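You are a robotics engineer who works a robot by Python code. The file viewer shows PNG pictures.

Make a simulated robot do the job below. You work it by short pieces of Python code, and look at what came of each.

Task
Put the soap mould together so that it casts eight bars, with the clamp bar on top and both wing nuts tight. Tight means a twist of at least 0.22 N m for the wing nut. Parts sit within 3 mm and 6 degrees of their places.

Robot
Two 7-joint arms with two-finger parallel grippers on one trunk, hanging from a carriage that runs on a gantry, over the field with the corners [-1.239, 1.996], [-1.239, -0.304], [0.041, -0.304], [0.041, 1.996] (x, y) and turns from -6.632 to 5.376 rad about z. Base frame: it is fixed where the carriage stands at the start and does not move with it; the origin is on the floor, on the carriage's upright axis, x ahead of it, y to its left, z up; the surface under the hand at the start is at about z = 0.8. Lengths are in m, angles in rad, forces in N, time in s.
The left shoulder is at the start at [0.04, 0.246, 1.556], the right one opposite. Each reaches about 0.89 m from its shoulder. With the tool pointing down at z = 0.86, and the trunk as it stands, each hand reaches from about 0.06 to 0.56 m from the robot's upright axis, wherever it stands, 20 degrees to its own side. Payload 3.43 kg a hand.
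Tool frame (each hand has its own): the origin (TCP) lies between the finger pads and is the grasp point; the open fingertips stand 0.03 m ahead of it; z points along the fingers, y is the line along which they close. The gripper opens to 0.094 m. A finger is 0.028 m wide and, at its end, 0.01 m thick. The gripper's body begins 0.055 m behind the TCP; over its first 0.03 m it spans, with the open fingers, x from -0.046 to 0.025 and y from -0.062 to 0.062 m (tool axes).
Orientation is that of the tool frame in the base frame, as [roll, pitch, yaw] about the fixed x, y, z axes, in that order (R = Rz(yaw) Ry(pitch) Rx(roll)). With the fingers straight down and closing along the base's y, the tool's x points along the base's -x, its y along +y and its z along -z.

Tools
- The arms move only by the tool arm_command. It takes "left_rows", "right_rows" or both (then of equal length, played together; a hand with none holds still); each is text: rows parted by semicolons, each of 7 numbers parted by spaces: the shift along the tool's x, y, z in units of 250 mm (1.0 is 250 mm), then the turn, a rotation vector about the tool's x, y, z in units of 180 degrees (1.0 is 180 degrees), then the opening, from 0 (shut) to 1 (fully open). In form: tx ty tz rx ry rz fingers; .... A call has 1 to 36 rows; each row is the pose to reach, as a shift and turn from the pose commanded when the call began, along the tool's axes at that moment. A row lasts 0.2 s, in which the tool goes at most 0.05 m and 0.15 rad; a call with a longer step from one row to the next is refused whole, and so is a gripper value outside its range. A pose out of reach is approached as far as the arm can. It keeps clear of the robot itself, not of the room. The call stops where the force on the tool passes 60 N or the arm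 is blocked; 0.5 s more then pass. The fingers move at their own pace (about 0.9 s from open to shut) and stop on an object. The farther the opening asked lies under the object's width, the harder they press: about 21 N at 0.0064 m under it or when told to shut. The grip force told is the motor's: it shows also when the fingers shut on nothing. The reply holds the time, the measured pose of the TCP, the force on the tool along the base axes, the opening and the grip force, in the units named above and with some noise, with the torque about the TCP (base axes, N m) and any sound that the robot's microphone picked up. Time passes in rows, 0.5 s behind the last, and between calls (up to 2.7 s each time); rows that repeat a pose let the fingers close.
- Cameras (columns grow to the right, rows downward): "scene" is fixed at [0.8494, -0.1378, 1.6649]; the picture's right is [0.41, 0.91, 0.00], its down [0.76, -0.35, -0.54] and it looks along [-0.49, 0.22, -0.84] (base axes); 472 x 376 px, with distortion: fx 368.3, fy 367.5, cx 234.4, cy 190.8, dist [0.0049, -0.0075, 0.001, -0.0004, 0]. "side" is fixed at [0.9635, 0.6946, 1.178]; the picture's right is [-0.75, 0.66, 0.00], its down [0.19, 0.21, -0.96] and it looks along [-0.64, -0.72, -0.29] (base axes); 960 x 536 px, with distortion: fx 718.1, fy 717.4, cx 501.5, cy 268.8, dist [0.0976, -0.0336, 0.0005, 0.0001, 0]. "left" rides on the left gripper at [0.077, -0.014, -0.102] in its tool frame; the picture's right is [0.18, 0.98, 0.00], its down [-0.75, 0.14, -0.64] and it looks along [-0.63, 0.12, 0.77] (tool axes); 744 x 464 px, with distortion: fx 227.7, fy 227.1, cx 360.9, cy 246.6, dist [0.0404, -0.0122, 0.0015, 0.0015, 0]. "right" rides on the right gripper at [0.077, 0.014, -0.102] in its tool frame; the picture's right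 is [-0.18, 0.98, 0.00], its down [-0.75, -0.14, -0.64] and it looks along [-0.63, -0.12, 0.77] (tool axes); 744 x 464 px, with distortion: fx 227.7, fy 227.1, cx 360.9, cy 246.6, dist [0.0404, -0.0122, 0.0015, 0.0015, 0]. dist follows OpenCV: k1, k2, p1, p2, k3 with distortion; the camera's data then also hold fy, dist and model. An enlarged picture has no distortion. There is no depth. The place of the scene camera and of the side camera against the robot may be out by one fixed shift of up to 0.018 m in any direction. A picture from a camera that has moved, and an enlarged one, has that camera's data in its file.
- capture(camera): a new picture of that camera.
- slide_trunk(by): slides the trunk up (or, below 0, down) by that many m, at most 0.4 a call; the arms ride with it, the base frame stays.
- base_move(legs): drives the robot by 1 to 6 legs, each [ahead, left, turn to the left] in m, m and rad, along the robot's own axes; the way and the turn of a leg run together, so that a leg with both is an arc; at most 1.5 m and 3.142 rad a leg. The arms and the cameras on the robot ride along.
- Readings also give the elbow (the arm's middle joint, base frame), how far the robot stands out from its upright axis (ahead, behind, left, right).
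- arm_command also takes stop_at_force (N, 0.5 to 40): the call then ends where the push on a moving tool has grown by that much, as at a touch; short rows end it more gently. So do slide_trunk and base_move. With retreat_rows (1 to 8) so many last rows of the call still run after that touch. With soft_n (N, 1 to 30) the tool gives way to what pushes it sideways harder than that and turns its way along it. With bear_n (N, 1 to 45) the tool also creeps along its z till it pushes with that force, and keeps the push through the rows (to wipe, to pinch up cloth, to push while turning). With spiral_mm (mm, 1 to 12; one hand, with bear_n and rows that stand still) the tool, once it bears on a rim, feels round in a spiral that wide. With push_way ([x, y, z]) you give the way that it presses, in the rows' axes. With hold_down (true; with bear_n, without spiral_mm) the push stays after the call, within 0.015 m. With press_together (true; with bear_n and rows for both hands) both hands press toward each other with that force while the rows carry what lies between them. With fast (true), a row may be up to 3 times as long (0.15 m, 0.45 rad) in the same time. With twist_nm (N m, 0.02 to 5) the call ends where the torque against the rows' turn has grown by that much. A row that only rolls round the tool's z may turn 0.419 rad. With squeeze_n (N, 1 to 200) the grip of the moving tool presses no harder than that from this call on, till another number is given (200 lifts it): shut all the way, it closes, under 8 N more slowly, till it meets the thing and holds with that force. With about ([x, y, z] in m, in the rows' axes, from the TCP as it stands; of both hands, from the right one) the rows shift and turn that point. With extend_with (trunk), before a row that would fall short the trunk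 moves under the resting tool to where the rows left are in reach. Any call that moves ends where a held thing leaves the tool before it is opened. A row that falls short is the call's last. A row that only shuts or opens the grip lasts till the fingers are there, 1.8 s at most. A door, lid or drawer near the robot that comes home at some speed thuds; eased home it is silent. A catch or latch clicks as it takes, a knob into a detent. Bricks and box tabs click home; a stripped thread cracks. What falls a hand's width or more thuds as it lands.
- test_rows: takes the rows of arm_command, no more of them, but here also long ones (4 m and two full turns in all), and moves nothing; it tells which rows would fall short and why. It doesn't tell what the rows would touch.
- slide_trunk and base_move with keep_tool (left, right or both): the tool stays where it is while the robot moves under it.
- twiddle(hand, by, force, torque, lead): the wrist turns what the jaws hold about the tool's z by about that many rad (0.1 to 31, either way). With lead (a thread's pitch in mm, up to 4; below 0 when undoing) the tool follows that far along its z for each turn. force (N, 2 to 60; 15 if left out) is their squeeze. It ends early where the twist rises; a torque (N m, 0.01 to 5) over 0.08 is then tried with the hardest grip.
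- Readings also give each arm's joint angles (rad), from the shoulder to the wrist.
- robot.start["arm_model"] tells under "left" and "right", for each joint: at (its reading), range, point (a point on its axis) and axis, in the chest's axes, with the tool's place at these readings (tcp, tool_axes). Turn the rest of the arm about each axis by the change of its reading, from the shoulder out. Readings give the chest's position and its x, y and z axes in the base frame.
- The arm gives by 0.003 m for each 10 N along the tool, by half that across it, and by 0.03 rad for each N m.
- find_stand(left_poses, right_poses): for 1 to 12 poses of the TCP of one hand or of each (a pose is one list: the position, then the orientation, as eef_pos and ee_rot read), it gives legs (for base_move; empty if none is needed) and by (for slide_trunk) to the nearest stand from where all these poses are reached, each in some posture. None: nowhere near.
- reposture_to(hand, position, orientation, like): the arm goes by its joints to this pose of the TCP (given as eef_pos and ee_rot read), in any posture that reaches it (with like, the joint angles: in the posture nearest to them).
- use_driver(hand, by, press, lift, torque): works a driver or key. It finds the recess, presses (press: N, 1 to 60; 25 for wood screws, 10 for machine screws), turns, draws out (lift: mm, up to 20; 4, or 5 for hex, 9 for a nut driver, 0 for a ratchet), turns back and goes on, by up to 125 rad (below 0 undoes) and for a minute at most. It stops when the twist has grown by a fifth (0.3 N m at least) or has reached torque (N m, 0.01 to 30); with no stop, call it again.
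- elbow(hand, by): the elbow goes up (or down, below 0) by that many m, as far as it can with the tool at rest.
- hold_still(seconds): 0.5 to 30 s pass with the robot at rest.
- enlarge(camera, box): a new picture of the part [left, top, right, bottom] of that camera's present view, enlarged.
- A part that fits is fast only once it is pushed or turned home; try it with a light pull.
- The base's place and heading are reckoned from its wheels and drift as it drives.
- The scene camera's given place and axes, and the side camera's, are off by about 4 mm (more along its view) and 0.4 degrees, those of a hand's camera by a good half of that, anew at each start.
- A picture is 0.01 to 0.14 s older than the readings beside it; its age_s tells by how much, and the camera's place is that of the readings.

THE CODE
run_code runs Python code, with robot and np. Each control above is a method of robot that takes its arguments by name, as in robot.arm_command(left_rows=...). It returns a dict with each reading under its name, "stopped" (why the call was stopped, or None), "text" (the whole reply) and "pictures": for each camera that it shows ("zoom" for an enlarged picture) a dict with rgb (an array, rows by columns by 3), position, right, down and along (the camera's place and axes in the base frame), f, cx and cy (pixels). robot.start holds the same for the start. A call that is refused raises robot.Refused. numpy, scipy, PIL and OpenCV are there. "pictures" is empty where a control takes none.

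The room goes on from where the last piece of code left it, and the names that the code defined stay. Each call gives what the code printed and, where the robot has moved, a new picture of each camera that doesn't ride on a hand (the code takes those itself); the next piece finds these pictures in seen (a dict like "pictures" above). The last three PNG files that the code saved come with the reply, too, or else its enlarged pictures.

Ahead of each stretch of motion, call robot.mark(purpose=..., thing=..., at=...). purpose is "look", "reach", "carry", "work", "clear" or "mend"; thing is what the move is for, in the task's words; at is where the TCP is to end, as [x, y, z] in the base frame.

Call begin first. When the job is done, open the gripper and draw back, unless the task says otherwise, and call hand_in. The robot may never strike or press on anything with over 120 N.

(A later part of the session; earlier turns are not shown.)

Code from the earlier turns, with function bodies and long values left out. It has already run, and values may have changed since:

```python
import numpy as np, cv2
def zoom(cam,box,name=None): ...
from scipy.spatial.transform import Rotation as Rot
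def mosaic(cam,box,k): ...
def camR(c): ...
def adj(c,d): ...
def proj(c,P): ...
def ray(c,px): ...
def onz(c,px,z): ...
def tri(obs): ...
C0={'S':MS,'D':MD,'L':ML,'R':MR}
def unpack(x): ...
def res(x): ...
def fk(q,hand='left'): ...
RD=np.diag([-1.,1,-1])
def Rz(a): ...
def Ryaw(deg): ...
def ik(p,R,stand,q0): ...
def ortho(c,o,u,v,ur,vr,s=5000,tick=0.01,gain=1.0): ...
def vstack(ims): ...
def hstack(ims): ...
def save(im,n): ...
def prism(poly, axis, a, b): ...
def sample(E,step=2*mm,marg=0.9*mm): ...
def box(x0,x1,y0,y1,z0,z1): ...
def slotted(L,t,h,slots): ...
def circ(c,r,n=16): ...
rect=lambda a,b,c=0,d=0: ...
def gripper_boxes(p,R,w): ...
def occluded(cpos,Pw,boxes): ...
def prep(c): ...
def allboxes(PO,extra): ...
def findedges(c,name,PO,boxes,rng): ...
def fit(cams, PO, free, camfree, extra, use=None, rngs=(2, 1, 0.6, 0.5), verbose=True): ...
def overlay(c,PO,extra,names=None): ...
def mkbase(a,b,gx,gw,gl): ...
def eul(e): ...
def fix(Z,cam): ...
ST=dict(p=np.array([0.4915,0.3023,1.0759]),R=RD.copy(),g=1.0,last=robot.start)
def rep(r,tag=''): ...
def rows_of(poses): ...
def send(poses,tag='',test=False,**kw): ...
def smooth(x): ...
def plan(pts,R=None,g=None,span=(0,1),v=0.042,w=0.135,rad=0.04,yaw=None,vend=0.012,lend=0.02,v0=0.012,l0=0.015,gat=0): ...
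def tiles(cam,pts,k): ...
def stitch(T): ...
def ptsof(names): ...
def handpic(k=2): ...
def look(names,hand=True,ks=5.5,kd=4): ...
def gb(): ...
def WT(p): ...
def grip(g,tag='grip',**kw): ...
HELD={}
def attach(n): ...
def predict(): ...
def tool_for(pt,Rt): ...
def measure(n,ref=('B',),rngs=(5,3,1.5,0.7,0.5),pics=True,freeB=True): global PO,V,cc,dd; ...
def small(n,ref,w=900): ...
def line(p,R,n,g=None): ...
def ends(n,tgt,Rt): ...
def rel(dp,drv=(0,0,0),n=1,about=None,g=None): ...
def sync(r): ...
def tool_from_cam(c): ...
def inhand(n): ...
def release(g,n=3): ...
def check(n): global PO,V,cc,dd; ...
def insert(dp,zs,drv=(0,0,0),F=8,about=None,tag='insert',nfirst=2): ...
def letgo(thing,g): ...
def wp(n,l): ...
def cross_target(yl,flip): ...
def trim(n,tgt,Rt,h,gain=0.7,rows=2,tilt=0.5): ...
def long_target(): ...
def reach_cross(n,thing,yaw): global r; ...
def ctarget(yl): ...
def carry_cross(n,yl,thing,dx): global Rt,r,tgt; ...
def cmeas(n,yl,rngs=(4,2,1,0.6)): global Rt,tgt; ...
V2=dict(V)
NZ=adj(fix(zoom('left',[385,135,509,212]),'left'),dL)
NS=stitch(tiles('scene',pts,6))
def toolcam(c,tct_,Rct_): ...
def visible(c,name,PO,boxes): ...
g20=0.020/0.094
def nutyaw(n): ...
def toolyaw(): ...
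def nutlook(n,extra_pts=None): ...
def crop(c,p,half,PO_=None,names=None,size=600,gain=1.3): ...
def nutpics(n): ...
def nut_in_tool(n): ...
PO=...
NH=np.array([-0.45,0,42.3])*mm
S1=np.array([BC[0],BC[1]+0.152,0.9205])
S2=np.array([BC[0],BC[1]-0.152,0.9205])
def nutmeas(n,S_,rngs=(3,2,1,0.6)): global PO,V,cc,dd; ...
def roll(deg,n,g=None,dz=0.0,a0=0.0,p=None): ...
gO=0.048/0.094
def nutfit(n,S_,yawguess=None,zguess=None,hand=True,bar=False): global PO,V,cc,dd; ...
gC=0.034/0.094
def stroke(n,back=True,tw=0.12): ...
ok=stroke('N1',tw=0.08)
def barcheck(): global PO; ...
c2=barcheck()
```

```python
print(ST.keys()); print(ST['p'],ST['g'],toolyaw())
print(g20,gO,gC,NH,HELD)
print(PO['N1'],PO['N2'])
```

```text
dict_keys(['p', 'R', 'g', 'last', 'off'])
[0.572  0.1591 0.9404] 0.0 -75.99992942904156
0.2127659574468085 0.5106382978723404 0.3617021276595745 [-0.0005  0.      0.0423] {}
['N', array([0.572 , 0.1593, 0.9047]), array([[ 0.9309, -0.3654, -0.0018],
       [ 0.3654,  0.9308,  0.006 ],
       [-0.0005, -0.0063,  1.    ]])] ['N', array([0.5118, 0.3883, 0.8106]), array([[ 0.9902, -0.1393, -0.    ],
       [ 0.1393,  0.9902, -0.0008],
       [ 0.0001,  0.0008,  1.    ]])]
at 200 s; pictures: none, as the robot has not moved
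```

```python
t=PO['N2'][1]; goal=t+[0,0,0.0435]
robot.mark(purpose='clear',thing='wing nut',at=[0.572,0.159,0.98])
r=send(release(gO,1),'open')
pl=plan([[ST['p'][0],ST['p'][1],0.99],[t[0],t[1],0.93],goal],R=Ryaw(8),g=g20,yaw=84,span=(0.035,0.04),rad=0.035,gat=0.05)
send(pl,test=True)
robot.mark(purpose='reach',thing='second wing nut',at=goal.tolist())
r=send(pl,'to N2')
V=nutlook('N2'); PO2,cc,dd=fit(V,PO,{'N2':np.ones(6)*1e-5},{'L':np.array([2e-3]*3+[.003]*3)},gb(),rngs=(3,2,1,0.6)); nut_in_tool('N2'); nutpics('N2')
```

```text
open t 201.3 stop None | pos [573.2 156.9 943.9] err [ 1.2 -2.2  3.5] rot err [ 0.02 -0.1  -0.07] F [0.3, -0.8, 0.5] T [-0.01, -0.02, -0.02] w 0.0478 0.0 q [ 0.93  1.21 -1.6   1.56 -0.92 -0.21  1.04]
    ["left joints allow a turn about the tool's z of: [4.189, -2.094]"]
17 rows every row is in reach
to N2 t 205.1 stop None | pos [512.2 386.  854.7] err [ 0.4 -2.3  0.6] rot err [ 0.    0.23 -0.06] F [-0.5, 0.2, -0.1] T [0.03, 0.03, 0.02] w 0.0196 0.0 q [ 0.57  1.33 -1.74  1.22 -0.41  0.12  2.22]
    ["left joints allow a turn about the tool's z of: [5.411, -0.873]"]
N2 [511.85 388.35 810.58] rpy [ 0.04 -0.01  8.01] sd [0.01 0.01 0.01] {'S0': '10/34 0.53', 'D0': '5/100 0.37', 'L0': '58/200 0.23', 'L1': '34/200 0.17'}
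cam L [-1.37  1.54  0.43  1.44  1.58 -0.69]
   tool by camera [510.3 389.9 856.7] minus cmd [-1.5  1.5  2.6] [0.   0.16 0.02] | nut bottom in tool [-1.42 -1.73 46.14] axis [ 0.003 -0.    -1.   ] wing [-1.    -0.    -0.003]
at 205 s; pictures: scene, side, a.png
```

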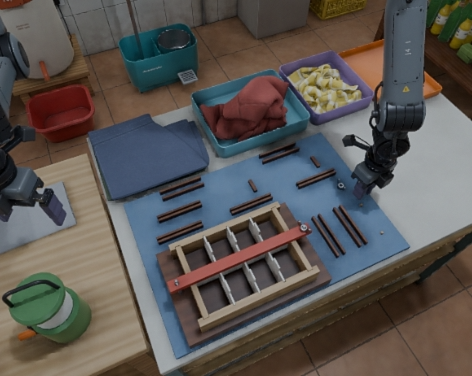

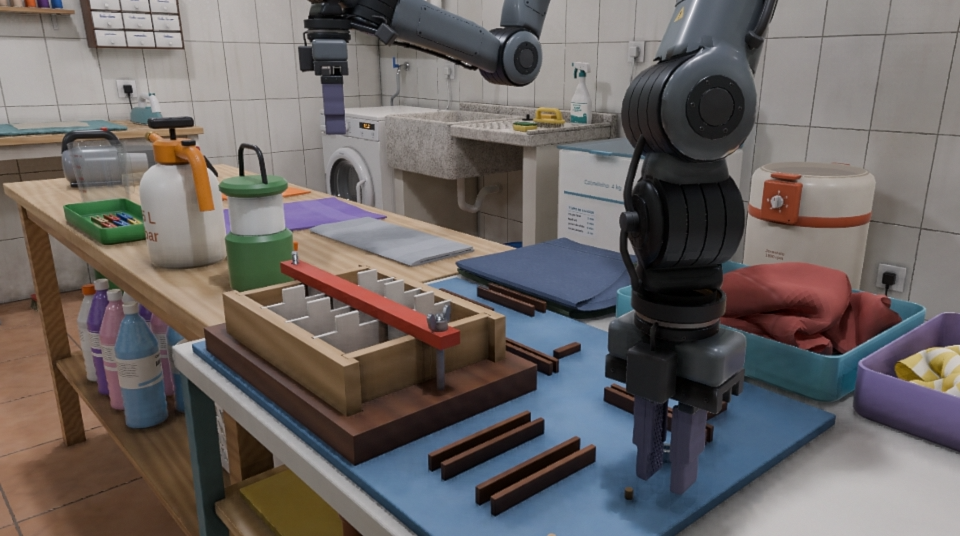

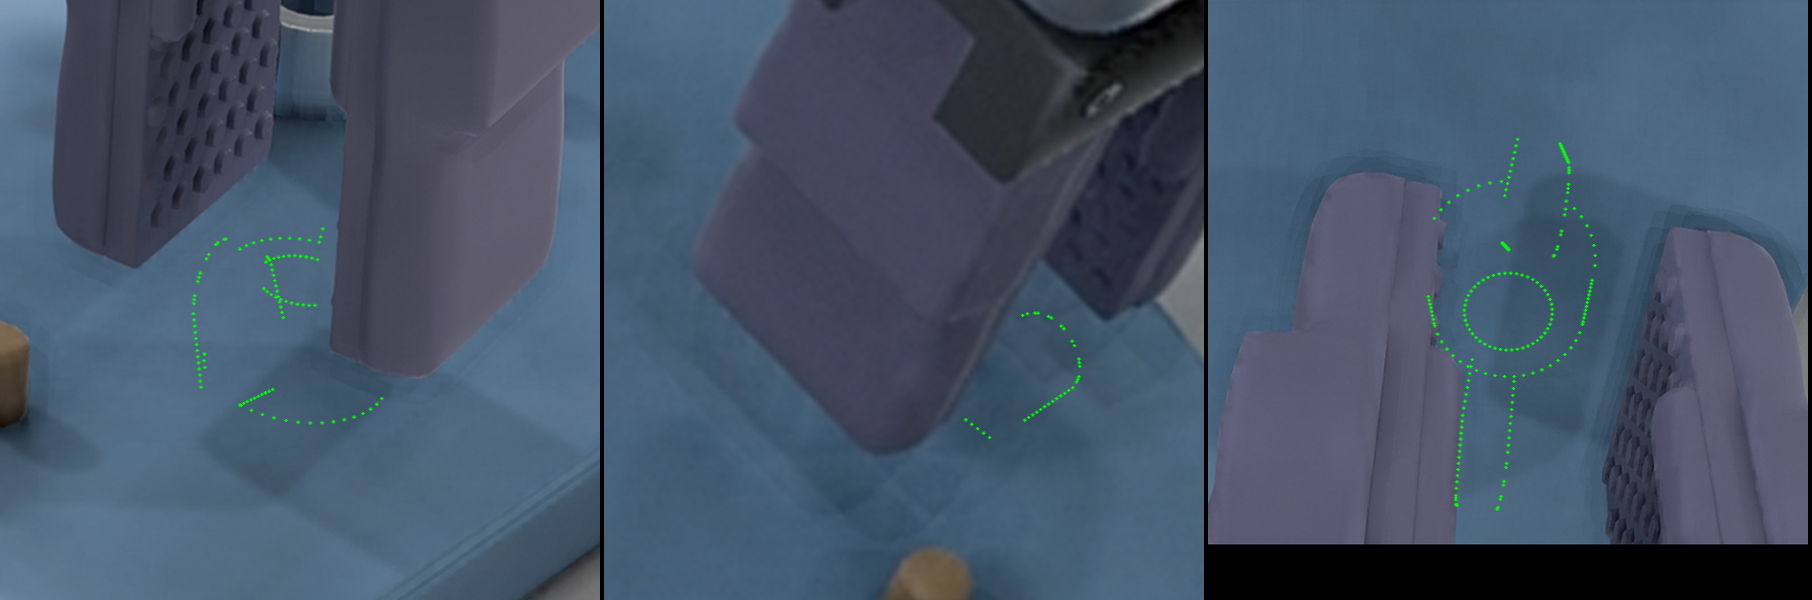

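```python
from PIL import Image
s0=robot.start['pictures']['scene']['rgb']; s1=seen['scene']['rgb']
a=np.hstack([np.array(Image.fromarray(s[130:280,280:430]).resize((750,750),Image.BICUBIC)) for s in (s0,s1)])
Image.fromarray(a).save('a.png')
d0=robot.start['pictures']['side']['rgb']; d1=seen['side']['rgb']
a=np.hstack([np.array(Image.fromarray(s[386:536,520:760]).resize((960,600),Image.BICUBIC)) for s in (d0,d1)])
Image.fromarray(a).save('b.png')
h=robot.capture(camera='left')['pictures']['left']['rgb']; Image.fromarray(h).resize((1488,928),Image.BICUBIC).save('c.png')
```

```text
at 205 s; pictures: a.png, b.png, c.png
```

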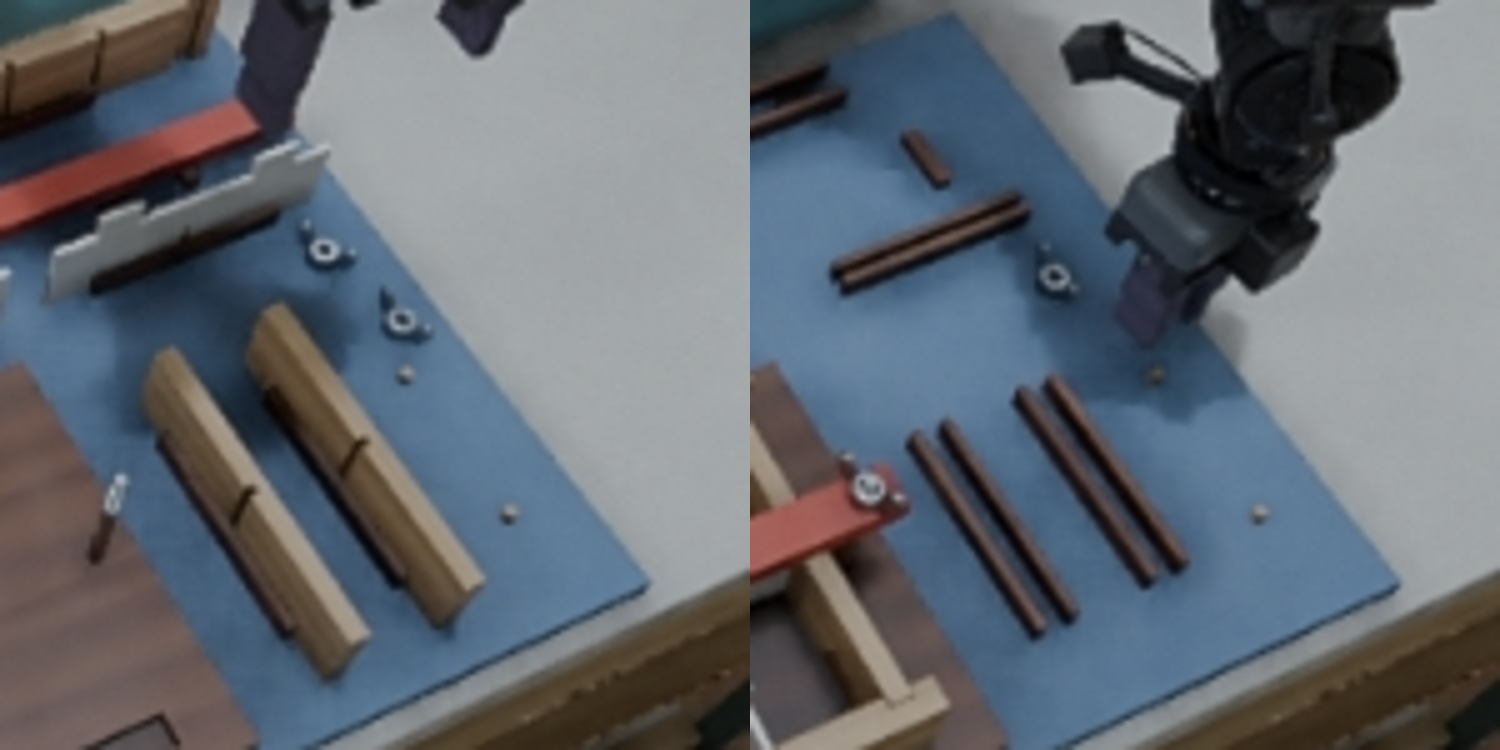

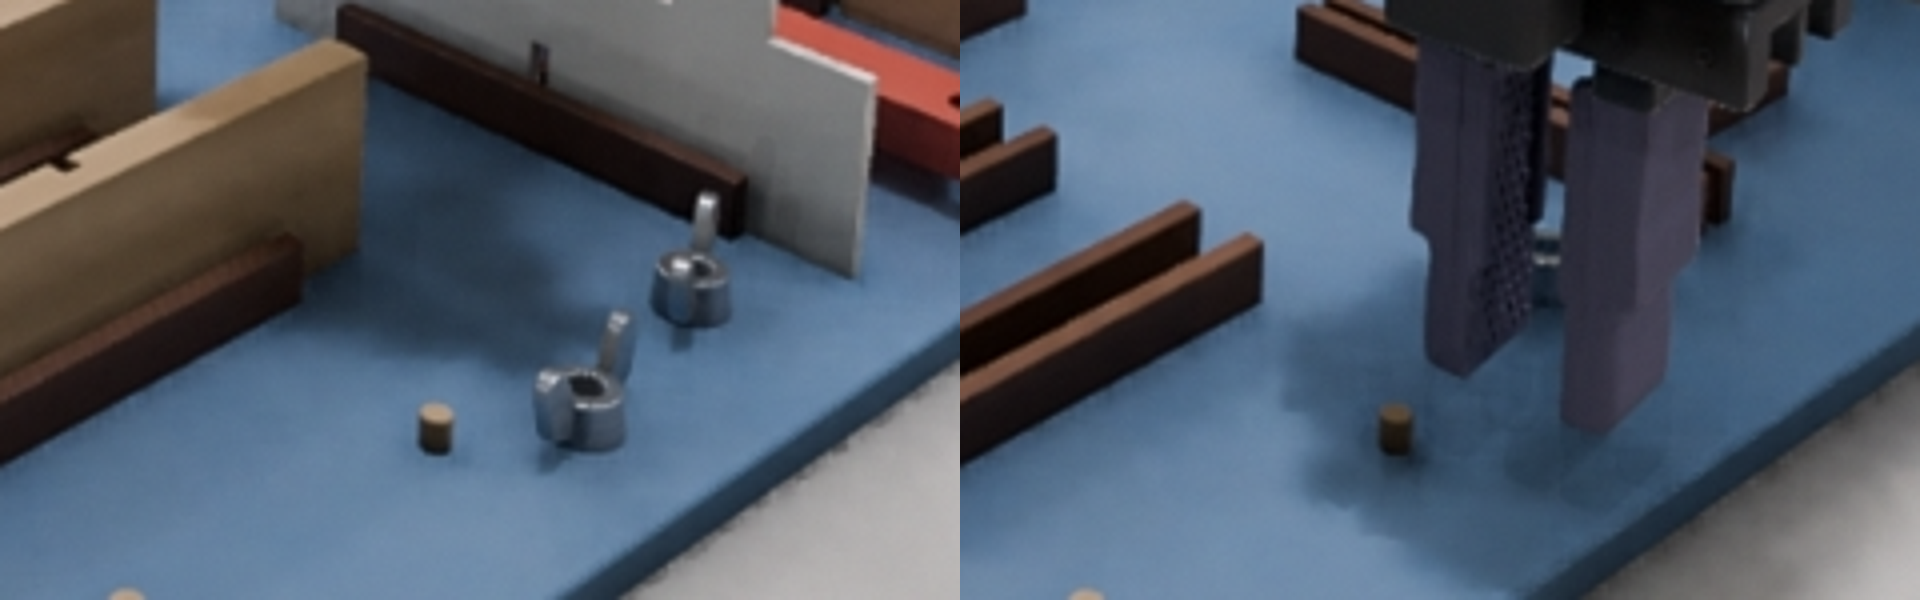

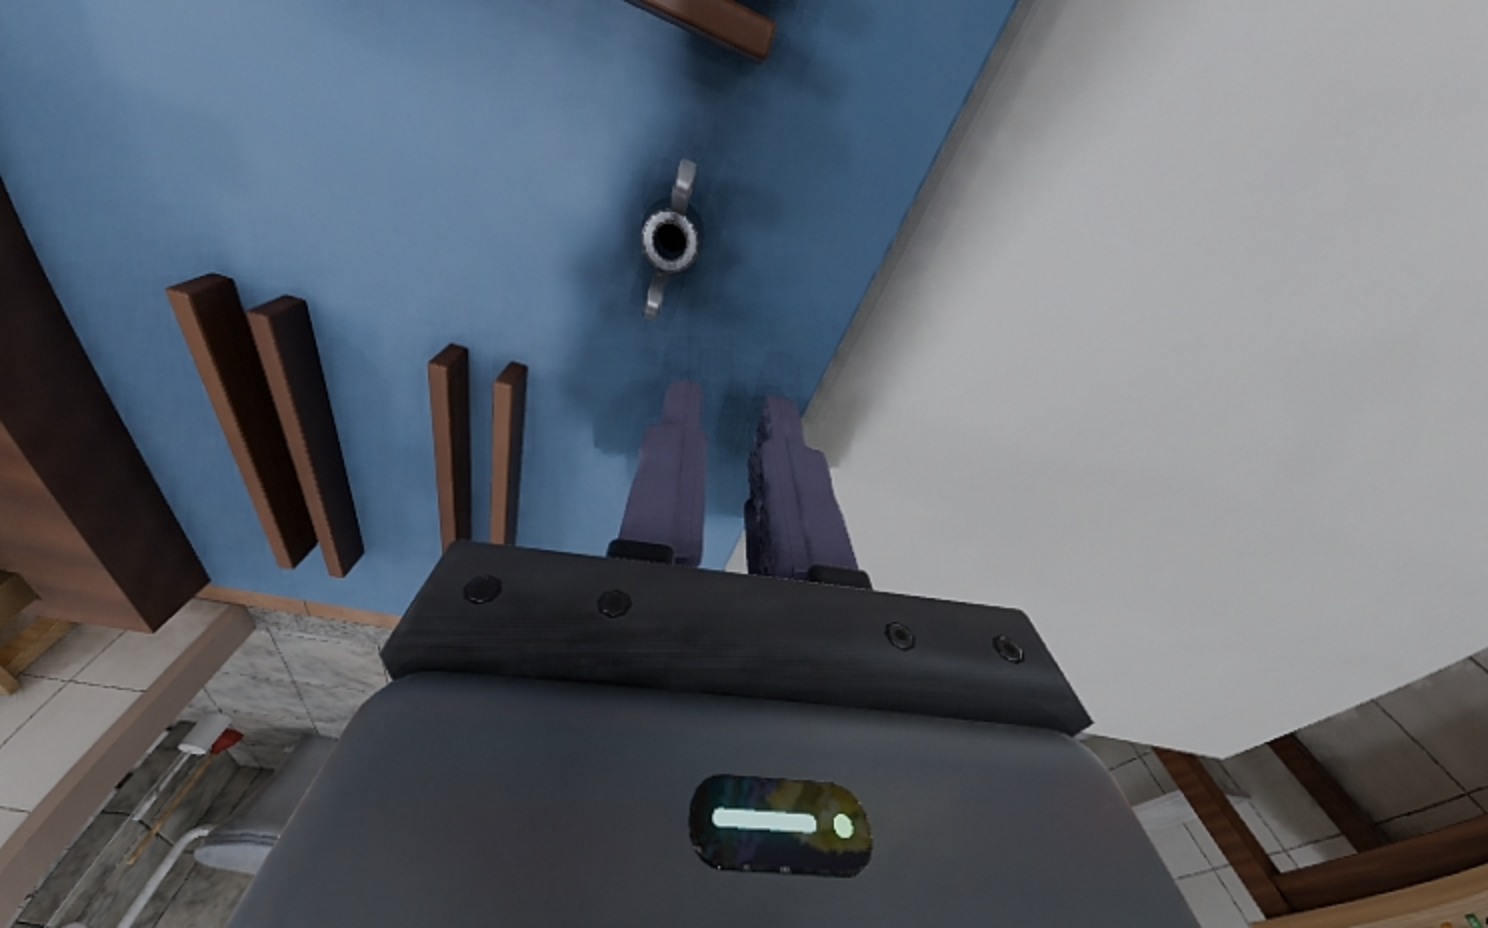

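```python
def walk(o,path,d=0):
    if d>3: return
    if isinstance(o,dict):
        if 'rgb' in o and hasattr(o['rgb'],'shape'):
            yield path,o; return
        for k,v in o.items(): yield from walk(v,path+'[%r]'%(k,),d+1)
    elif isinstance(o,(list,tuple)) and len(o)<30:
        for k,v in enumerate(o): yield from walk(v,path+'[%d]'%k,d+1)
ALL=[]
for k,v in list(globals().items()):
    if k.startswith('_') or k=='ALL': continue
    for p,o in walk(v,k): ALL.append((p,o))
for p,o in ALL:
    try:
        u=proj(o,np.array([0.49,0.38,0.815])); h,w=o['rgb'].shape[:2]
        print(p,o.get('cam'),o['rgb'].shape,'IN' if 0<u[0]<w and 0<u[1]<h else '')
    except Exception as e: print(p,'err',e)
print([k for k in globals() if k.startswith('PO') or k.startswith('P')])
```

```text
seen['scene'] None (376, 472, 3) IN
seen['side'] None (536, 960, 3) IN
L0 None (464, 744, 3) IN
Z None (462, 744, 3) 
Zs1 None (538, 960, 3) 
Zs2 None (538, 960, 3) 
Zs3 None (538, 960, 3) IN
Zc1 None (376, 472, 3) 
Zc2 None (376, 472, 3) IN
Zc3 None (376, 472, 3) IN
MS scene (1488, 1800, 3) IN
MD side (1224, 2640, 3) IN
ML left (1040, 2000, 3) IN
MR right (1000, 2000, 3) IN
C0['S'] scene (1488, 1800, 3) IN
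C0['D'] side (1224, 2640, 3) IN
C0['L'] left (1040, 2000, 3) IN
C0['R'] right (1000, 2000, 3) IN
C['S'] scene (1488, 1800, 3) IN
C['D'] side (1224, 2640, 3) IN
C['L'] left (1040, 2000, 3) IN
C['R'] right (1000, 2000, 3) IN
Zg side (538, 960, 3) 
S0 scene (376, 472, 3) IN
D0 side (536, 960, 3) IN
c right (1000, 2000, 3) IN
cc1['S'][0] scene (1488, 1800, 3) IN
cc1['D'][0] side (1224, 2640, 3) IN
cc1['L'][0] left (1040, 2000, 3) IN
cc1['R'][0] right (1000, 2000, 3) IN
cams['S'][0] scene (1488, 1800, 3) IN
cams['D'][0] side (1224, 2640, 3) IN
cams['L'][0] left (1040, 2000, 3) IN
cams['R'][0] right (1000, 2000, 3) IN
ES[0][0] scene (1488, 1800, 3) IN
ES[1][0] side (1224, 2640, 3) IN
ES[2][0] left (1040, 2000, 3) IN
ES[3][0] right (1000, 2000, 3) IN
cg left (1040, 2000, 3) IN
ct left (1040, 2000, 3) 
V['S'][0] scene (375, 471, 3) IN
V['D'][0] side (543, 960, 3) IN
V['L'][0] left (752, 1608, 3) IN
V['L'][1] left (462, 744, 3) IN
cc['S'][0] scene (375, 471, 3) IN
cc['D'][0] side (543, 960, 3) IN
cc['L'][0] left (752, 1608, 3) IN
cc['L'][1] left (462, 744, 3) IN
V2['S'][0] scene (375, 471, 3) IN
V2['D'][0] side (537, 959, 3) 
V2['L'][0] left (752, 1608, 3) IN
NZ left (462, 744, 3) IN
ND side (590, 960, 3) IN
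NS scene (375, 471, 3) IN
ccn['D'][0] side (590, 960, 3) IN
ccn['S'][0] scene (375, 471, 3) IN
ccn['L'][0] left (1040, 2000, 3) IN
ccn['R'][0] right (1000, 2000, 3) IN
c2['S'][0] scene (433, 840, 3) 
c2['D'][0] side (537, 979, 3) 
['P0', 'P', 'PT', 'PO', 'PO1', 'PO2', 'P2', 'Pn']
at 205 s; pictures: none, as the robot has not moved
```

```python
for nm in ['P0','PO1','Pn','P2','P']:
    o=globals()[nm]
    if isinstance(o,dict) and 'N1' in o: print(nm,[ (np.round(o[k][1],4),round(float(np.degrees(np.arctan2(o[k][2][1,0],o[k][2][0,0]))),1)) for k in('N1','N2')])
pc=np.array([0.475,0.38,0.815])
now={'S':fix(zoom('scene',[310,160,388,222]),'scene'),'D':fix(zoom('side',[580,400,740,490]),'side'),'L':handpic()}
ims=[crop(c_,pc,0.07,size=500) for c_ in (C0['S'],V2['S'][0],NS,now['S'])]
ims2=[crop(c_,pc,0.07,size=500) for c_ in (C0['L'],V2['L'][0],NZ,now['L'])]
save(np.vstack([np.hstack(ims),np.hstack(ims2)]),'a.png')
```

```text
Pn [(array([0.4559, 0.3763, 0.8106]), 22.9), (array([0.5118, 0.3883, 0.8106]), 8.0)]
at 205 s; pictures: a.png
```

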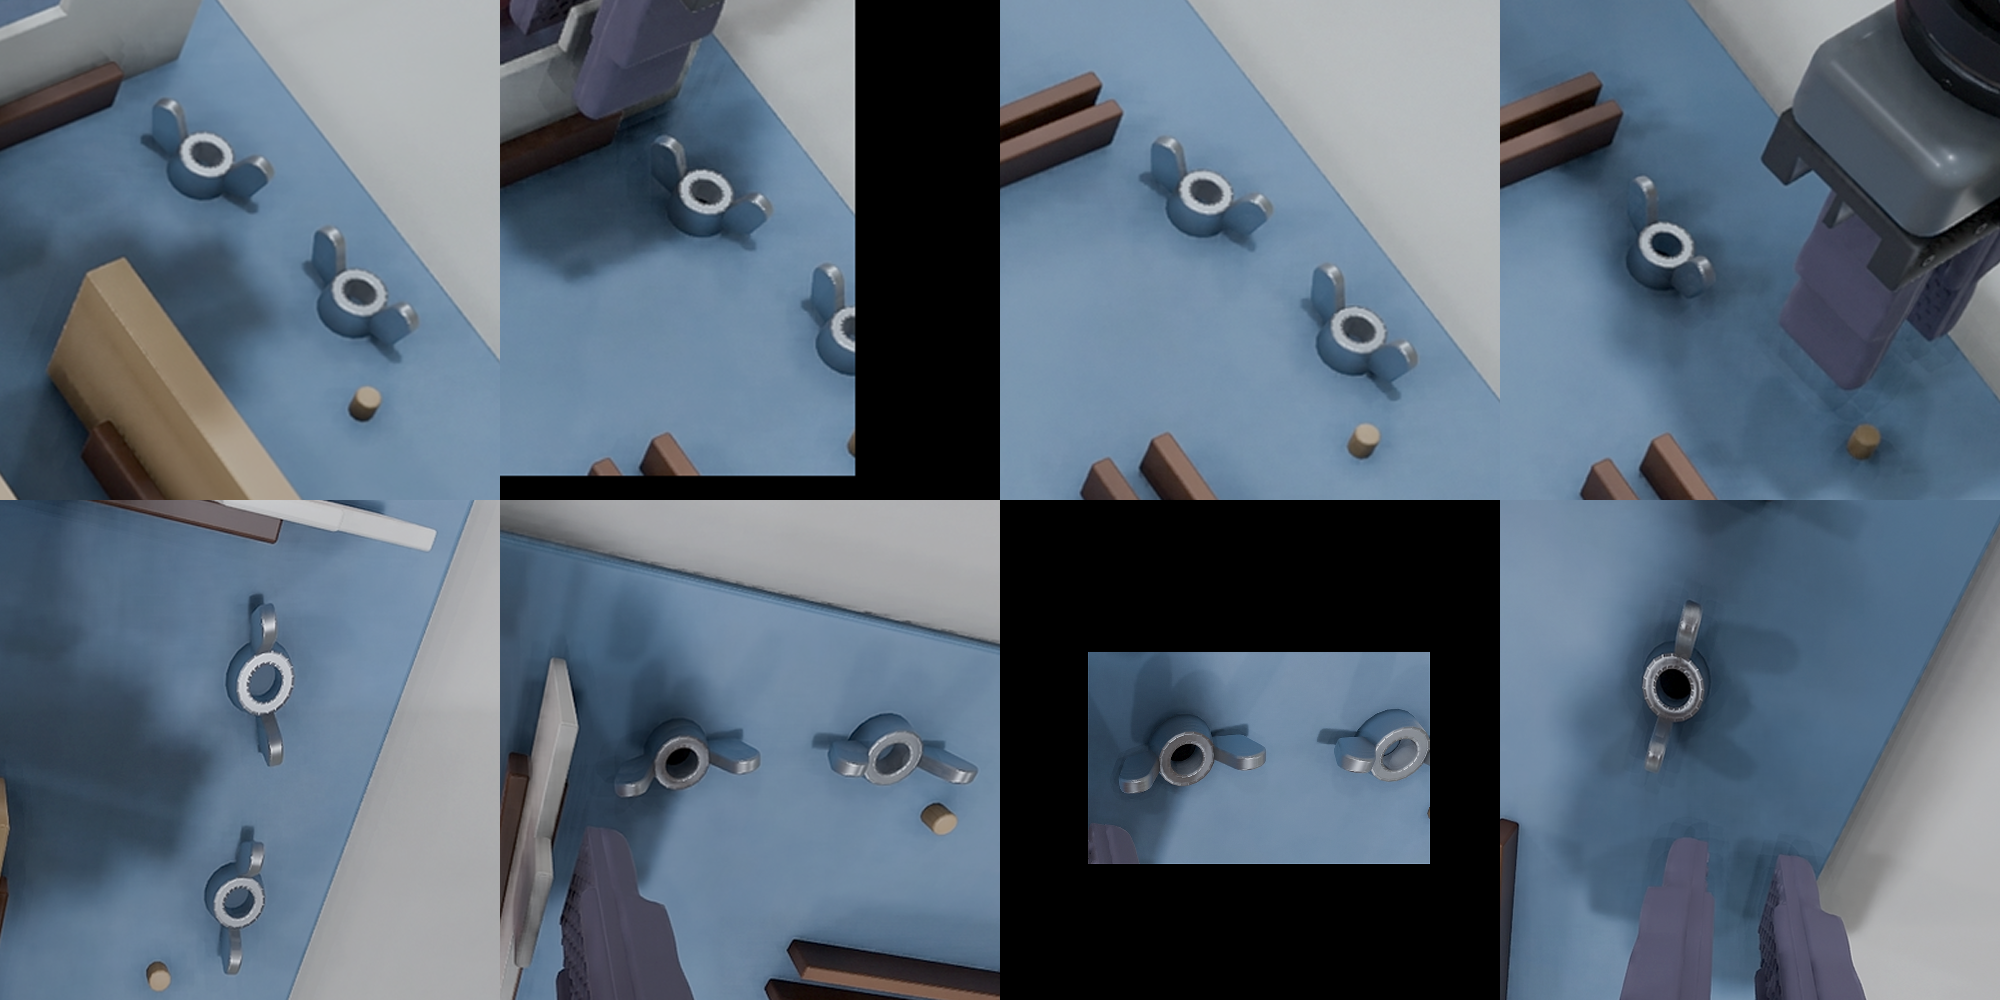

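```python
import os,time
print([(f,int(time.time()-os.path.getmtime(f))) for f in os.listdir('.') if f.endswith('.png')])
print(r['text'])
def ray(c,u):
    d=c['along']+c['right']*(u[0]-c['cx'])/c['f']+c['down']*(u[1]-c['cy'])/c['f']; return np.array(c['position']),d/np.linalg.norm(d)
def uncrop(c,p,half,q,size=500):
    u=proj(c,p); s=c['f']/((p-c['position'])@c['along']); k=size/(2*half*s); return (np.array(q)-size/2)/k+u
rays=[ray(now['S'],uncrop(now['S'],pc,0.07,(166,244))),ray(now['L'],uncrop(now['L'],pc,0.07,(173,186)))]
A=sum(np.eye(3)-np.outer(d,d) for o,d in rays); b=sum((np.eye(3)-np.outer(d,d))@o for o,d in rays); x=np.linalg.solve(A,b); print(x)
PO['N2'][1]=np.array([x[0],x[1],0.8106]); PO['N2'][2]=Rz(np.radians(8))
t=PO['N2'][1]; pts=np.array([t+[a,b,c] for a in(-.02,.02) for b in(-.02,.02) for c in(-0.012,.028)])
V={'S':[stitch(tiles('scene',pts,6))],'D':[stitch(tiles('side',pts,6))],'L':[handpic(),stitch(tiles('left',pts,6))]}
PO,cc,dd=fit(V,PO,{'N2':np.array([3e-3,3e-3,1e-3,.02,.02,.2])},{'L':np.array([2e-3]*3+[.003]*3)},gb(),rngs=(4,3,2,1,0.6)); nut_in_tool('N2'); nutpics('N2')
```

```text
[('mr.png', 3545), ('a.png', 22), ('c.png', 57), ('z0.png', 3657), ('ml.png', 3546), ('l0.png', 3659), ('ms.png', 3547), ('r0.png', 3658), ('b.png', 59)]
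time: 205.1
left_eef_pos: [0.5122, 0.386, 0.8547]
left_ee_rot: [3.141, -0.004, -3.003]
left_ft_force: [-0.5, 0.2, -0.1]
left_wrist_torque: [0.03, 0.03, 0.02]
left_grip_width: 0.0196
left_grasp_force: 0.0
left_joint angles: [0.569, 1.326, -1.744, 1.216, -0.407, 0.124, 2.217]
left_elbow: [0.3819, 0.3768, 1.379]
right_eef_pos: [0.3913, -0.3459, 1.0754]
right_ee_rot: [3.141, 0.001, 2.629]
right_ft_force: [0.4, 0.5, 0.0]
right_wrist_torque: [-0.02, 0.0, -0.03]
right_grip_width: 0.0939
right_grasp_force: 0.0
right_joint angles: [0.237, -0.08, -0.44, 1.716, 0.077, -1.967, 0.375]
right_elbow: [0.0427, -0.3221, 1.1532]
left joints allow a turn about the tool's z of: [5.411, -0.873]
trunk travel left (down, up): [-0.626, 0.155]
robot x, y, heading: [0.022, -0.0713, -0.51]
stands out: [0.509, 0.094, 0.693, 0.308]
chest position: [0.0189, -0.0696, 1.4754]
chest axes: [[0.8719, -0.4898, -0.0001], [0.4898, 0.8719, 0.0], [0.0, -0.0001, 1.0]]
[0.4656 0.3561 0.8203]
N2 [466.2  356.24 810.53] rpy [-0.15 -0.3  -1.49] sd [0.21 0.14 0.14] {'S0': '192/206 0.22', 'D0': '24/24 0.05', 'L0': '142/185 0.10', 'L1': '147/190 0.03'}
cam L [ 0.74  0.19 -0.74  0.69  1.28 -0.95]
   tool by camera [512.5 388.4 855.5] minus cmd [0.6 0.1 1.5] [-0.04  0.14  0.01] | nut bottom in tool [ 50.19 -25.4   45.16] axis [ 0.007  0.003 -1.   ] wing [-0.986 -0.165 -0.008]
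at 205 s; pictures: a.png
```

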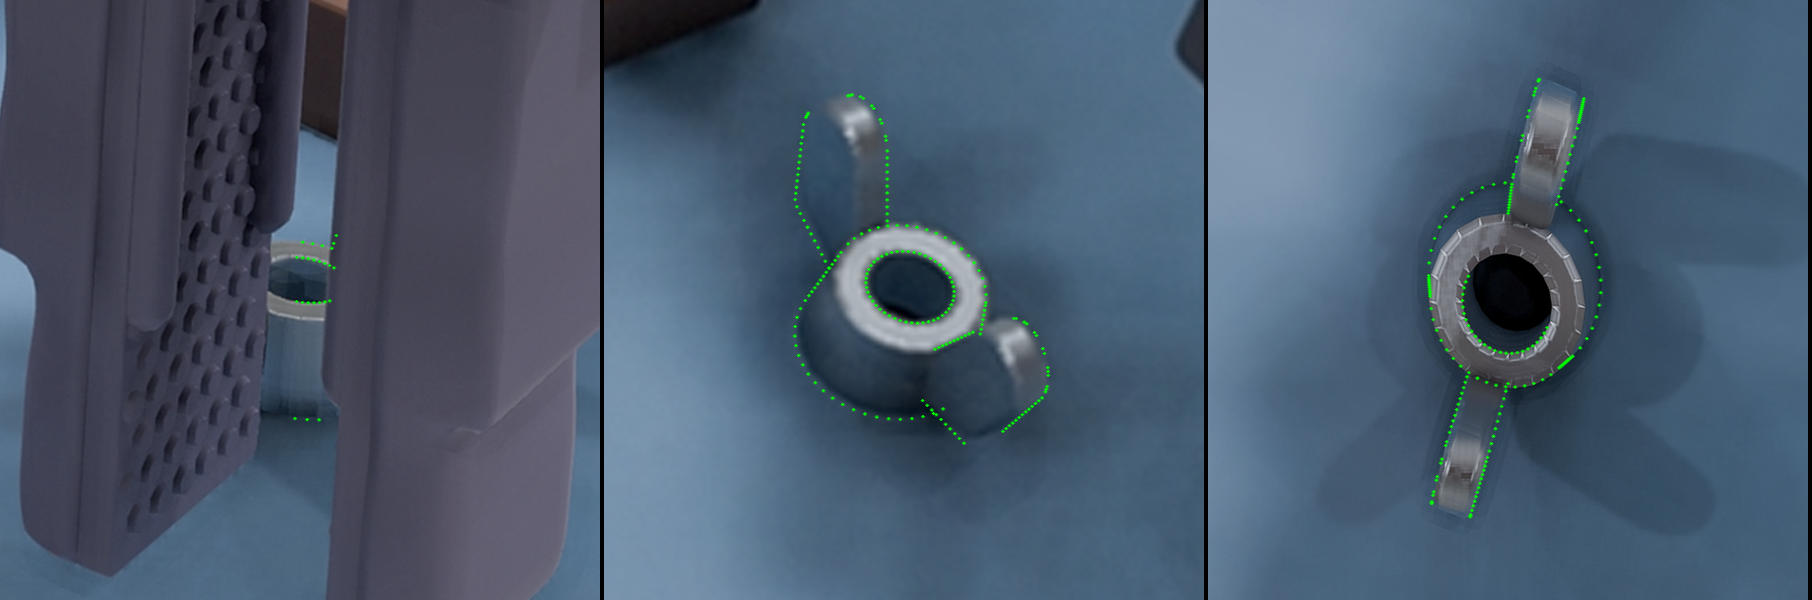

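```python
t=PO['N2'][1].copy(); goal=t+[-0.0004,0,0.0412]
robot.mark(purpose='mend',thing='second wing nut',at=goal.tolist())
pl=plan([[ST['p'][0]-0.004,ST['p'][1]-0.003,0.884],[goal[0],goal[1],0.884],goal],R=Ryaw(-1.5),g=g20,yaw=-9.5,span=(0.01,0.025),rad=0.014,lend=0.012,l0=0.008)
r=send(pl,'to N2')
V=nutlook('N2'); PO2,cc,dd=fit(V,PO,{'N2':np.ones(6)*1e-5},{'L':np.array([2e-3]*3+[.003]*3)},gb(),rngs=(3,2,1,0.6)); nut_in_tool('N2'); nutpics('N2')
```

```text
to N2 t 206.7 stop None | pos [463.6 354.  852.5] err [-2.2 -2.2  0.8] rot err [ 0.03 -0.06 -0.02] F [0.4, -0.5, 0.3] T [0.03, -0.04, 0.03] w 0.0196 0.1 q [ 0.52  1.37 -1.75  1.42 -0.35 -0.03  2.1 ]
    ["left joints allow a turn about the tool's z of: [5.236, -0.873]"]
N2 [466.2  356.24 810.53] rpy [-0.15 -0.3  -1.49] sd [0.01 0.01 0.01] {'S0': '56/56 0.25', 'D0': '83/87 0.20', 'L0': '145/175 0.10', 'L1': '149/179 0.10'}
cam L [-0.71  1.59 -1.1  -0.09 -1.13  0.25]
   tool by camera [465.4 356.  852.6] minus cmd [-0.4 -0.2  0.9] [ 0.09 -0.07 -0.  ] | nut bottom in tool [-0.7   0.16 42.09] axis [ 0.004  0.004 -1.   ] wing [-1.     0.    -0.004]
at 207 s; pictures: scene, side, a.png
```

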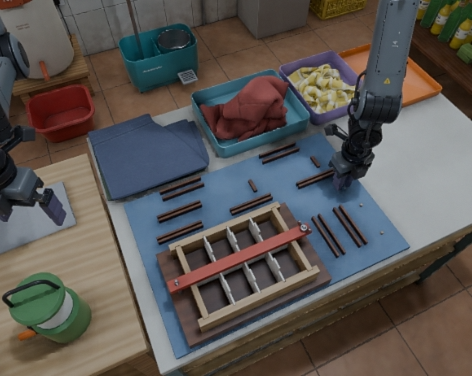

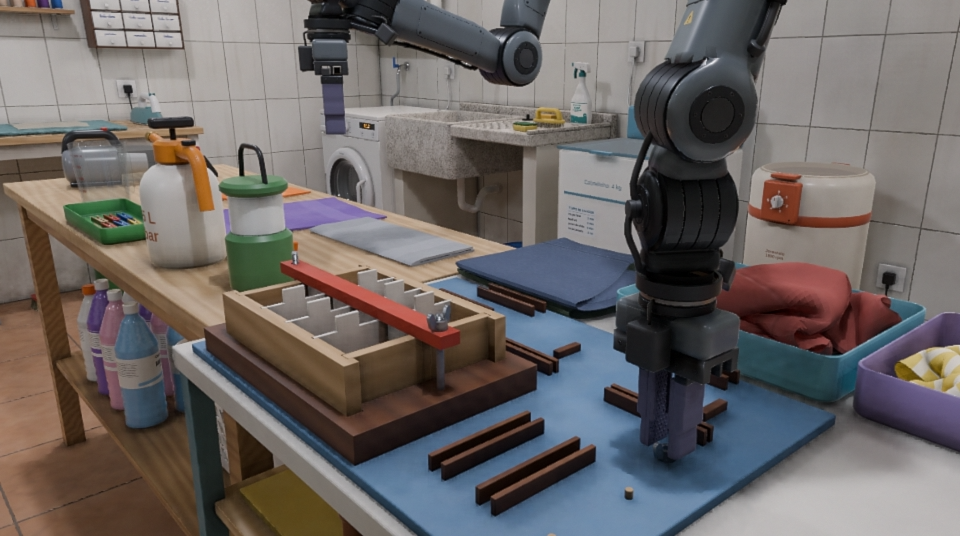

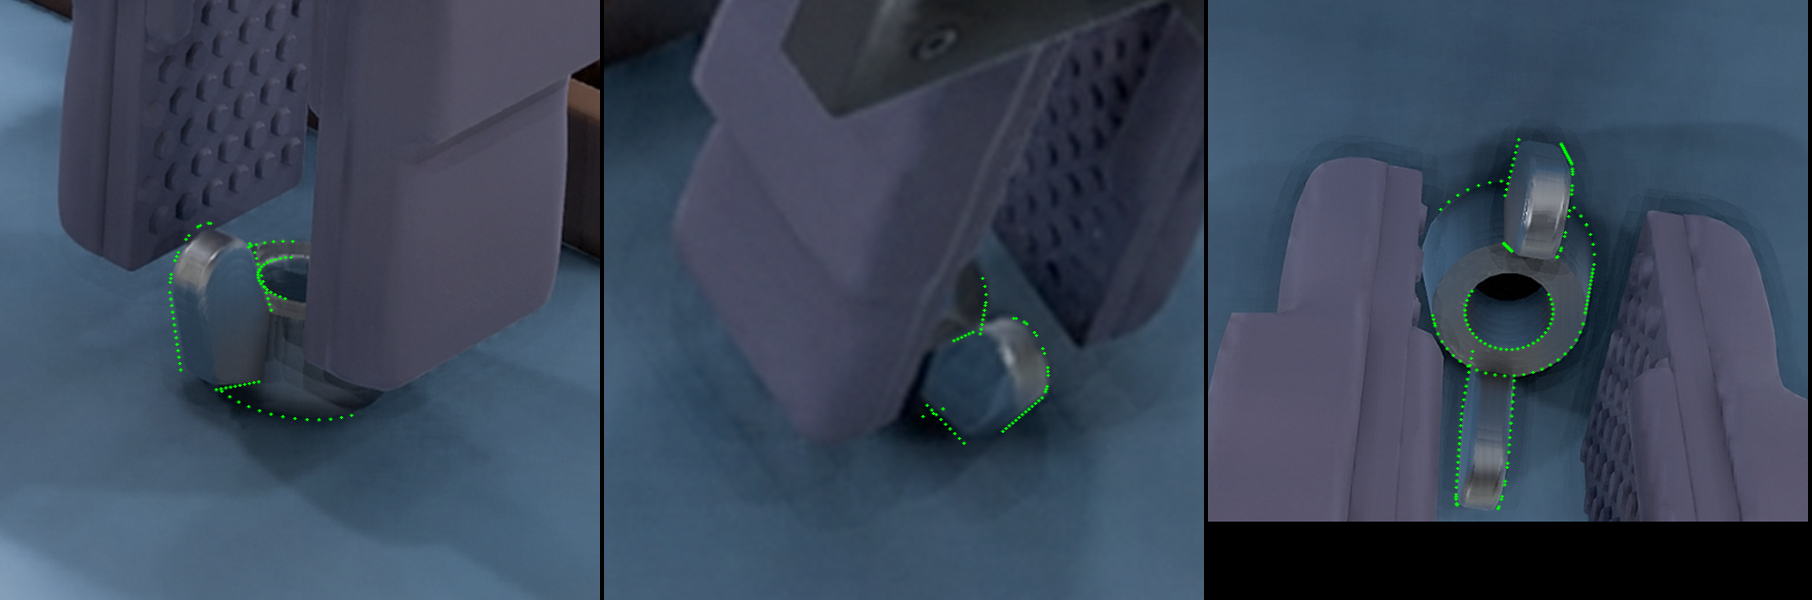

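```python
robot.mark(purpose='reach',thing='second wing nut',at=ST['p'].tolist())
r=send(release(0.0,1),'close')
V=nutlook('N2'); keep=PO['N2'][1].copy()
PO2,cc,dd=fit(V,PO,{'N2':np.array([.5e-3,.5e-3,.3e-3,.01,.01,.03])},{'L':np.array([2e-3]*3+[.003]*3)},gb(),rngs=(3,2,1,0.6)); PO=PO2; nh=nut_in_tool('N2'); nutpics('N2')
pl=plan([[ST['p'][0],ST['p'][1],0.93],[0.53,0.17,1.0],[S2[0],S2[1],1.0],[S2[0],S2[1],S2[2]+0.0423+0.007]],R=Ryaw(-10),yaw=-8.5,rad=0.04)
send(pl,test=True)
```

```text
close t 207.4 stop None | pos [466.4 354.1 852.2] err [ 0.6 -2.1  0.5] rot err [ 0.03 -0.06 -0.02] F [0.0, -0.9, -0.3] T [0.02, 0.0, 0.01] w 0.0034 21.2 q [ 0.52  1.37 -1.75  1.42 -0.35 -0.03  2.1 ]
    ["left joints allow a turn about the tool's z of: [5.236, -0.873]"]
N2 [465.96 355.89 810.75] rpy [ 0.02 -0.47 -1.35] sd [0.2  0.28 0.16] {'S0': '25/25 0.13', 'D0': '47/47 0.11', 'L0': '9/25 0.10', 'L1': '12/25 0.11'}
cam L [-0.85  1.3  -0.32  1.43 -0.74 -0.01]
   tool by camera [466.3 355.9 852.9] minus cmd [ 0.5 -0.3  1.2] [ 0.16 -0.14 -0.03] | nut bottom in tool [ 0.48 -0.17 42.15] axis [ 0.006  0.003 -1.   ] wing [-1.     0.003 -0.006]
19 rows every row is in reach
at 207 s; pictures: scene, side, a.png
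```

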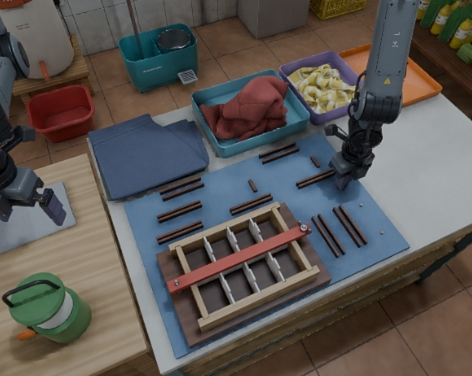

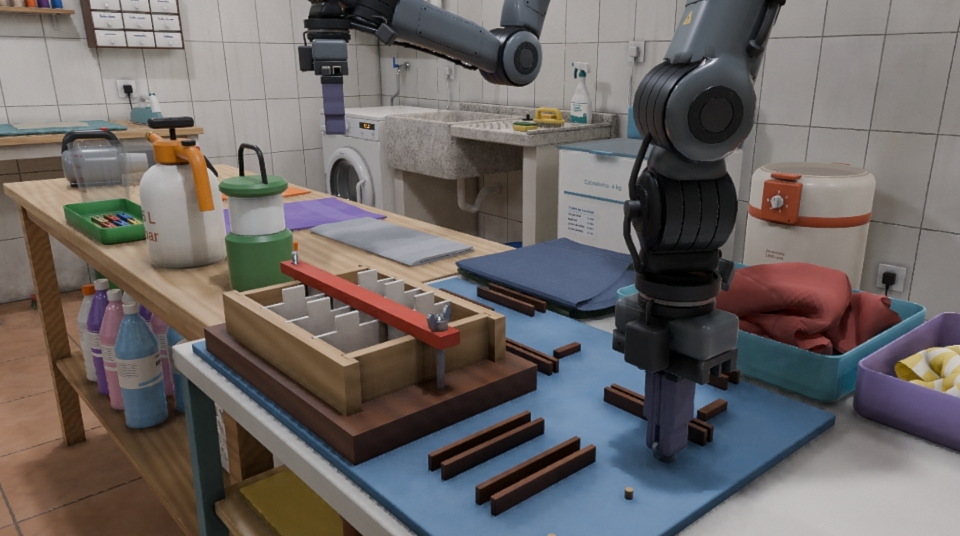

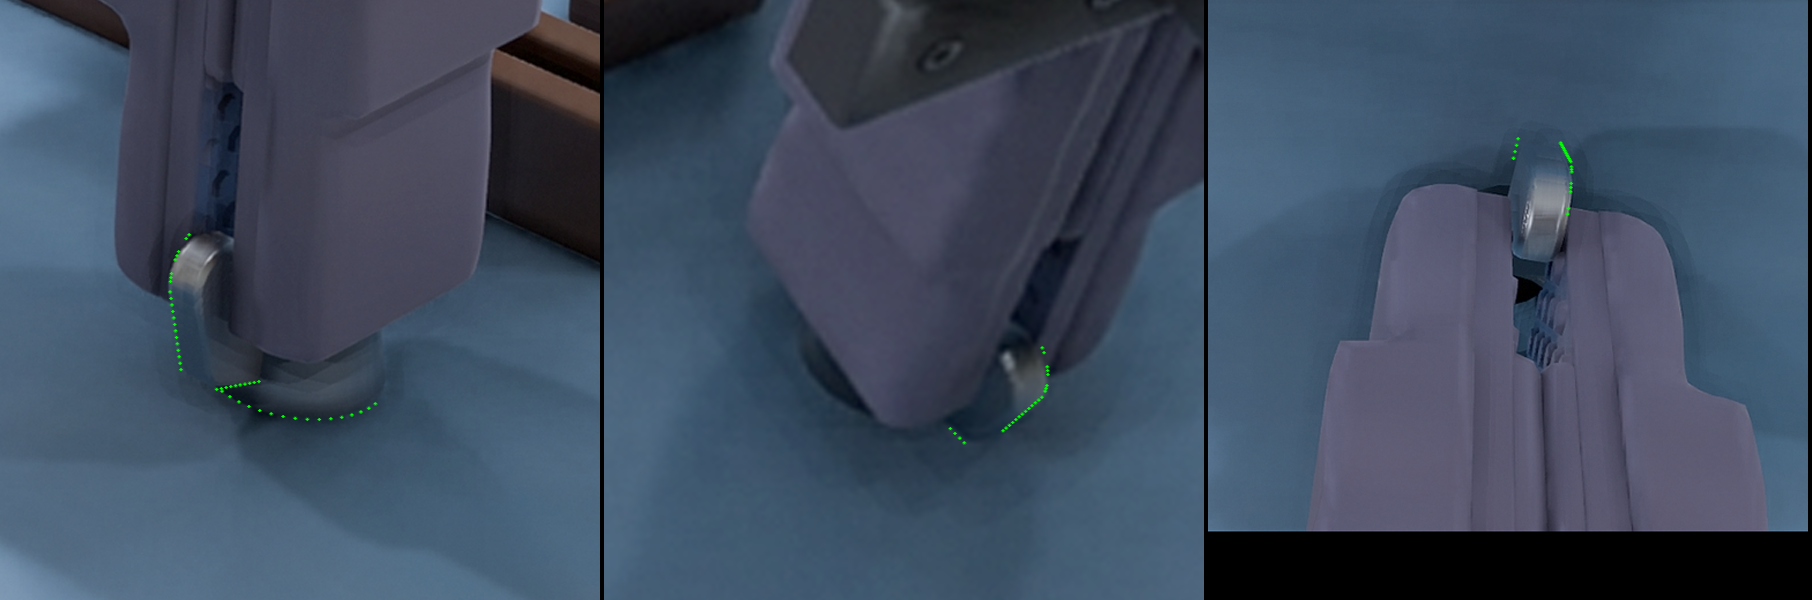

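```python
NH=np.array([0.0,0,0.0422]); HELD.clear(); HELD.update(n='N2',t=NH,R=RD.T)
goal=np.array([S2[0],S2[1],S2[2]+0.0422+0.004])
robot.mark(purpose='carry',thing='second wing nut',at=goal.tolist())
pl=plan([[ST['p'][0],ST['p'][1],0.93],[0.525,0.17,1.0],[S2[0],S2[1],1.0],goal],R=Ryaw(-10),yaw=-8.5,rad=0.035)
r=send(pl,'carry')
p,R=nutmeas('N2',S2)
```

```text
carry t 211.6 stop None | pos [ 571.4 -145.9  969.5] err [-0.4 -1.1  2.8] rot err [ 0.18  0.14 -0.06] F [0.1, 0.1, -0.3] T [0.0, 0.05, -0.02] w 0.0033 20.9 q [ 1.09  0.5  -1.51  1.2  -1.24 -0.32  2.54]
    ["left joints allow a turn about the tool's z of: [6.109, -0.524]"]
   tool by camera minus cmd [0.5 0.7 2.3] tilt [-0.11  0.03] -> nut minus stud [0.46 0.61 6.31] camL [ 0.6  2.7 -1.1 -0.8  0.3 -0.7]
N2 [ 571.84 -144.22  927.35] rpy [ -0.1    0.01 -10.11] sd [0.41 0.88 0.27] {'D0': '66/68 0.05'}
   fixed cameras: nut minus stud [0.04 0.58 6.85]
at 212 s; pictures: scene, side, a.png
```

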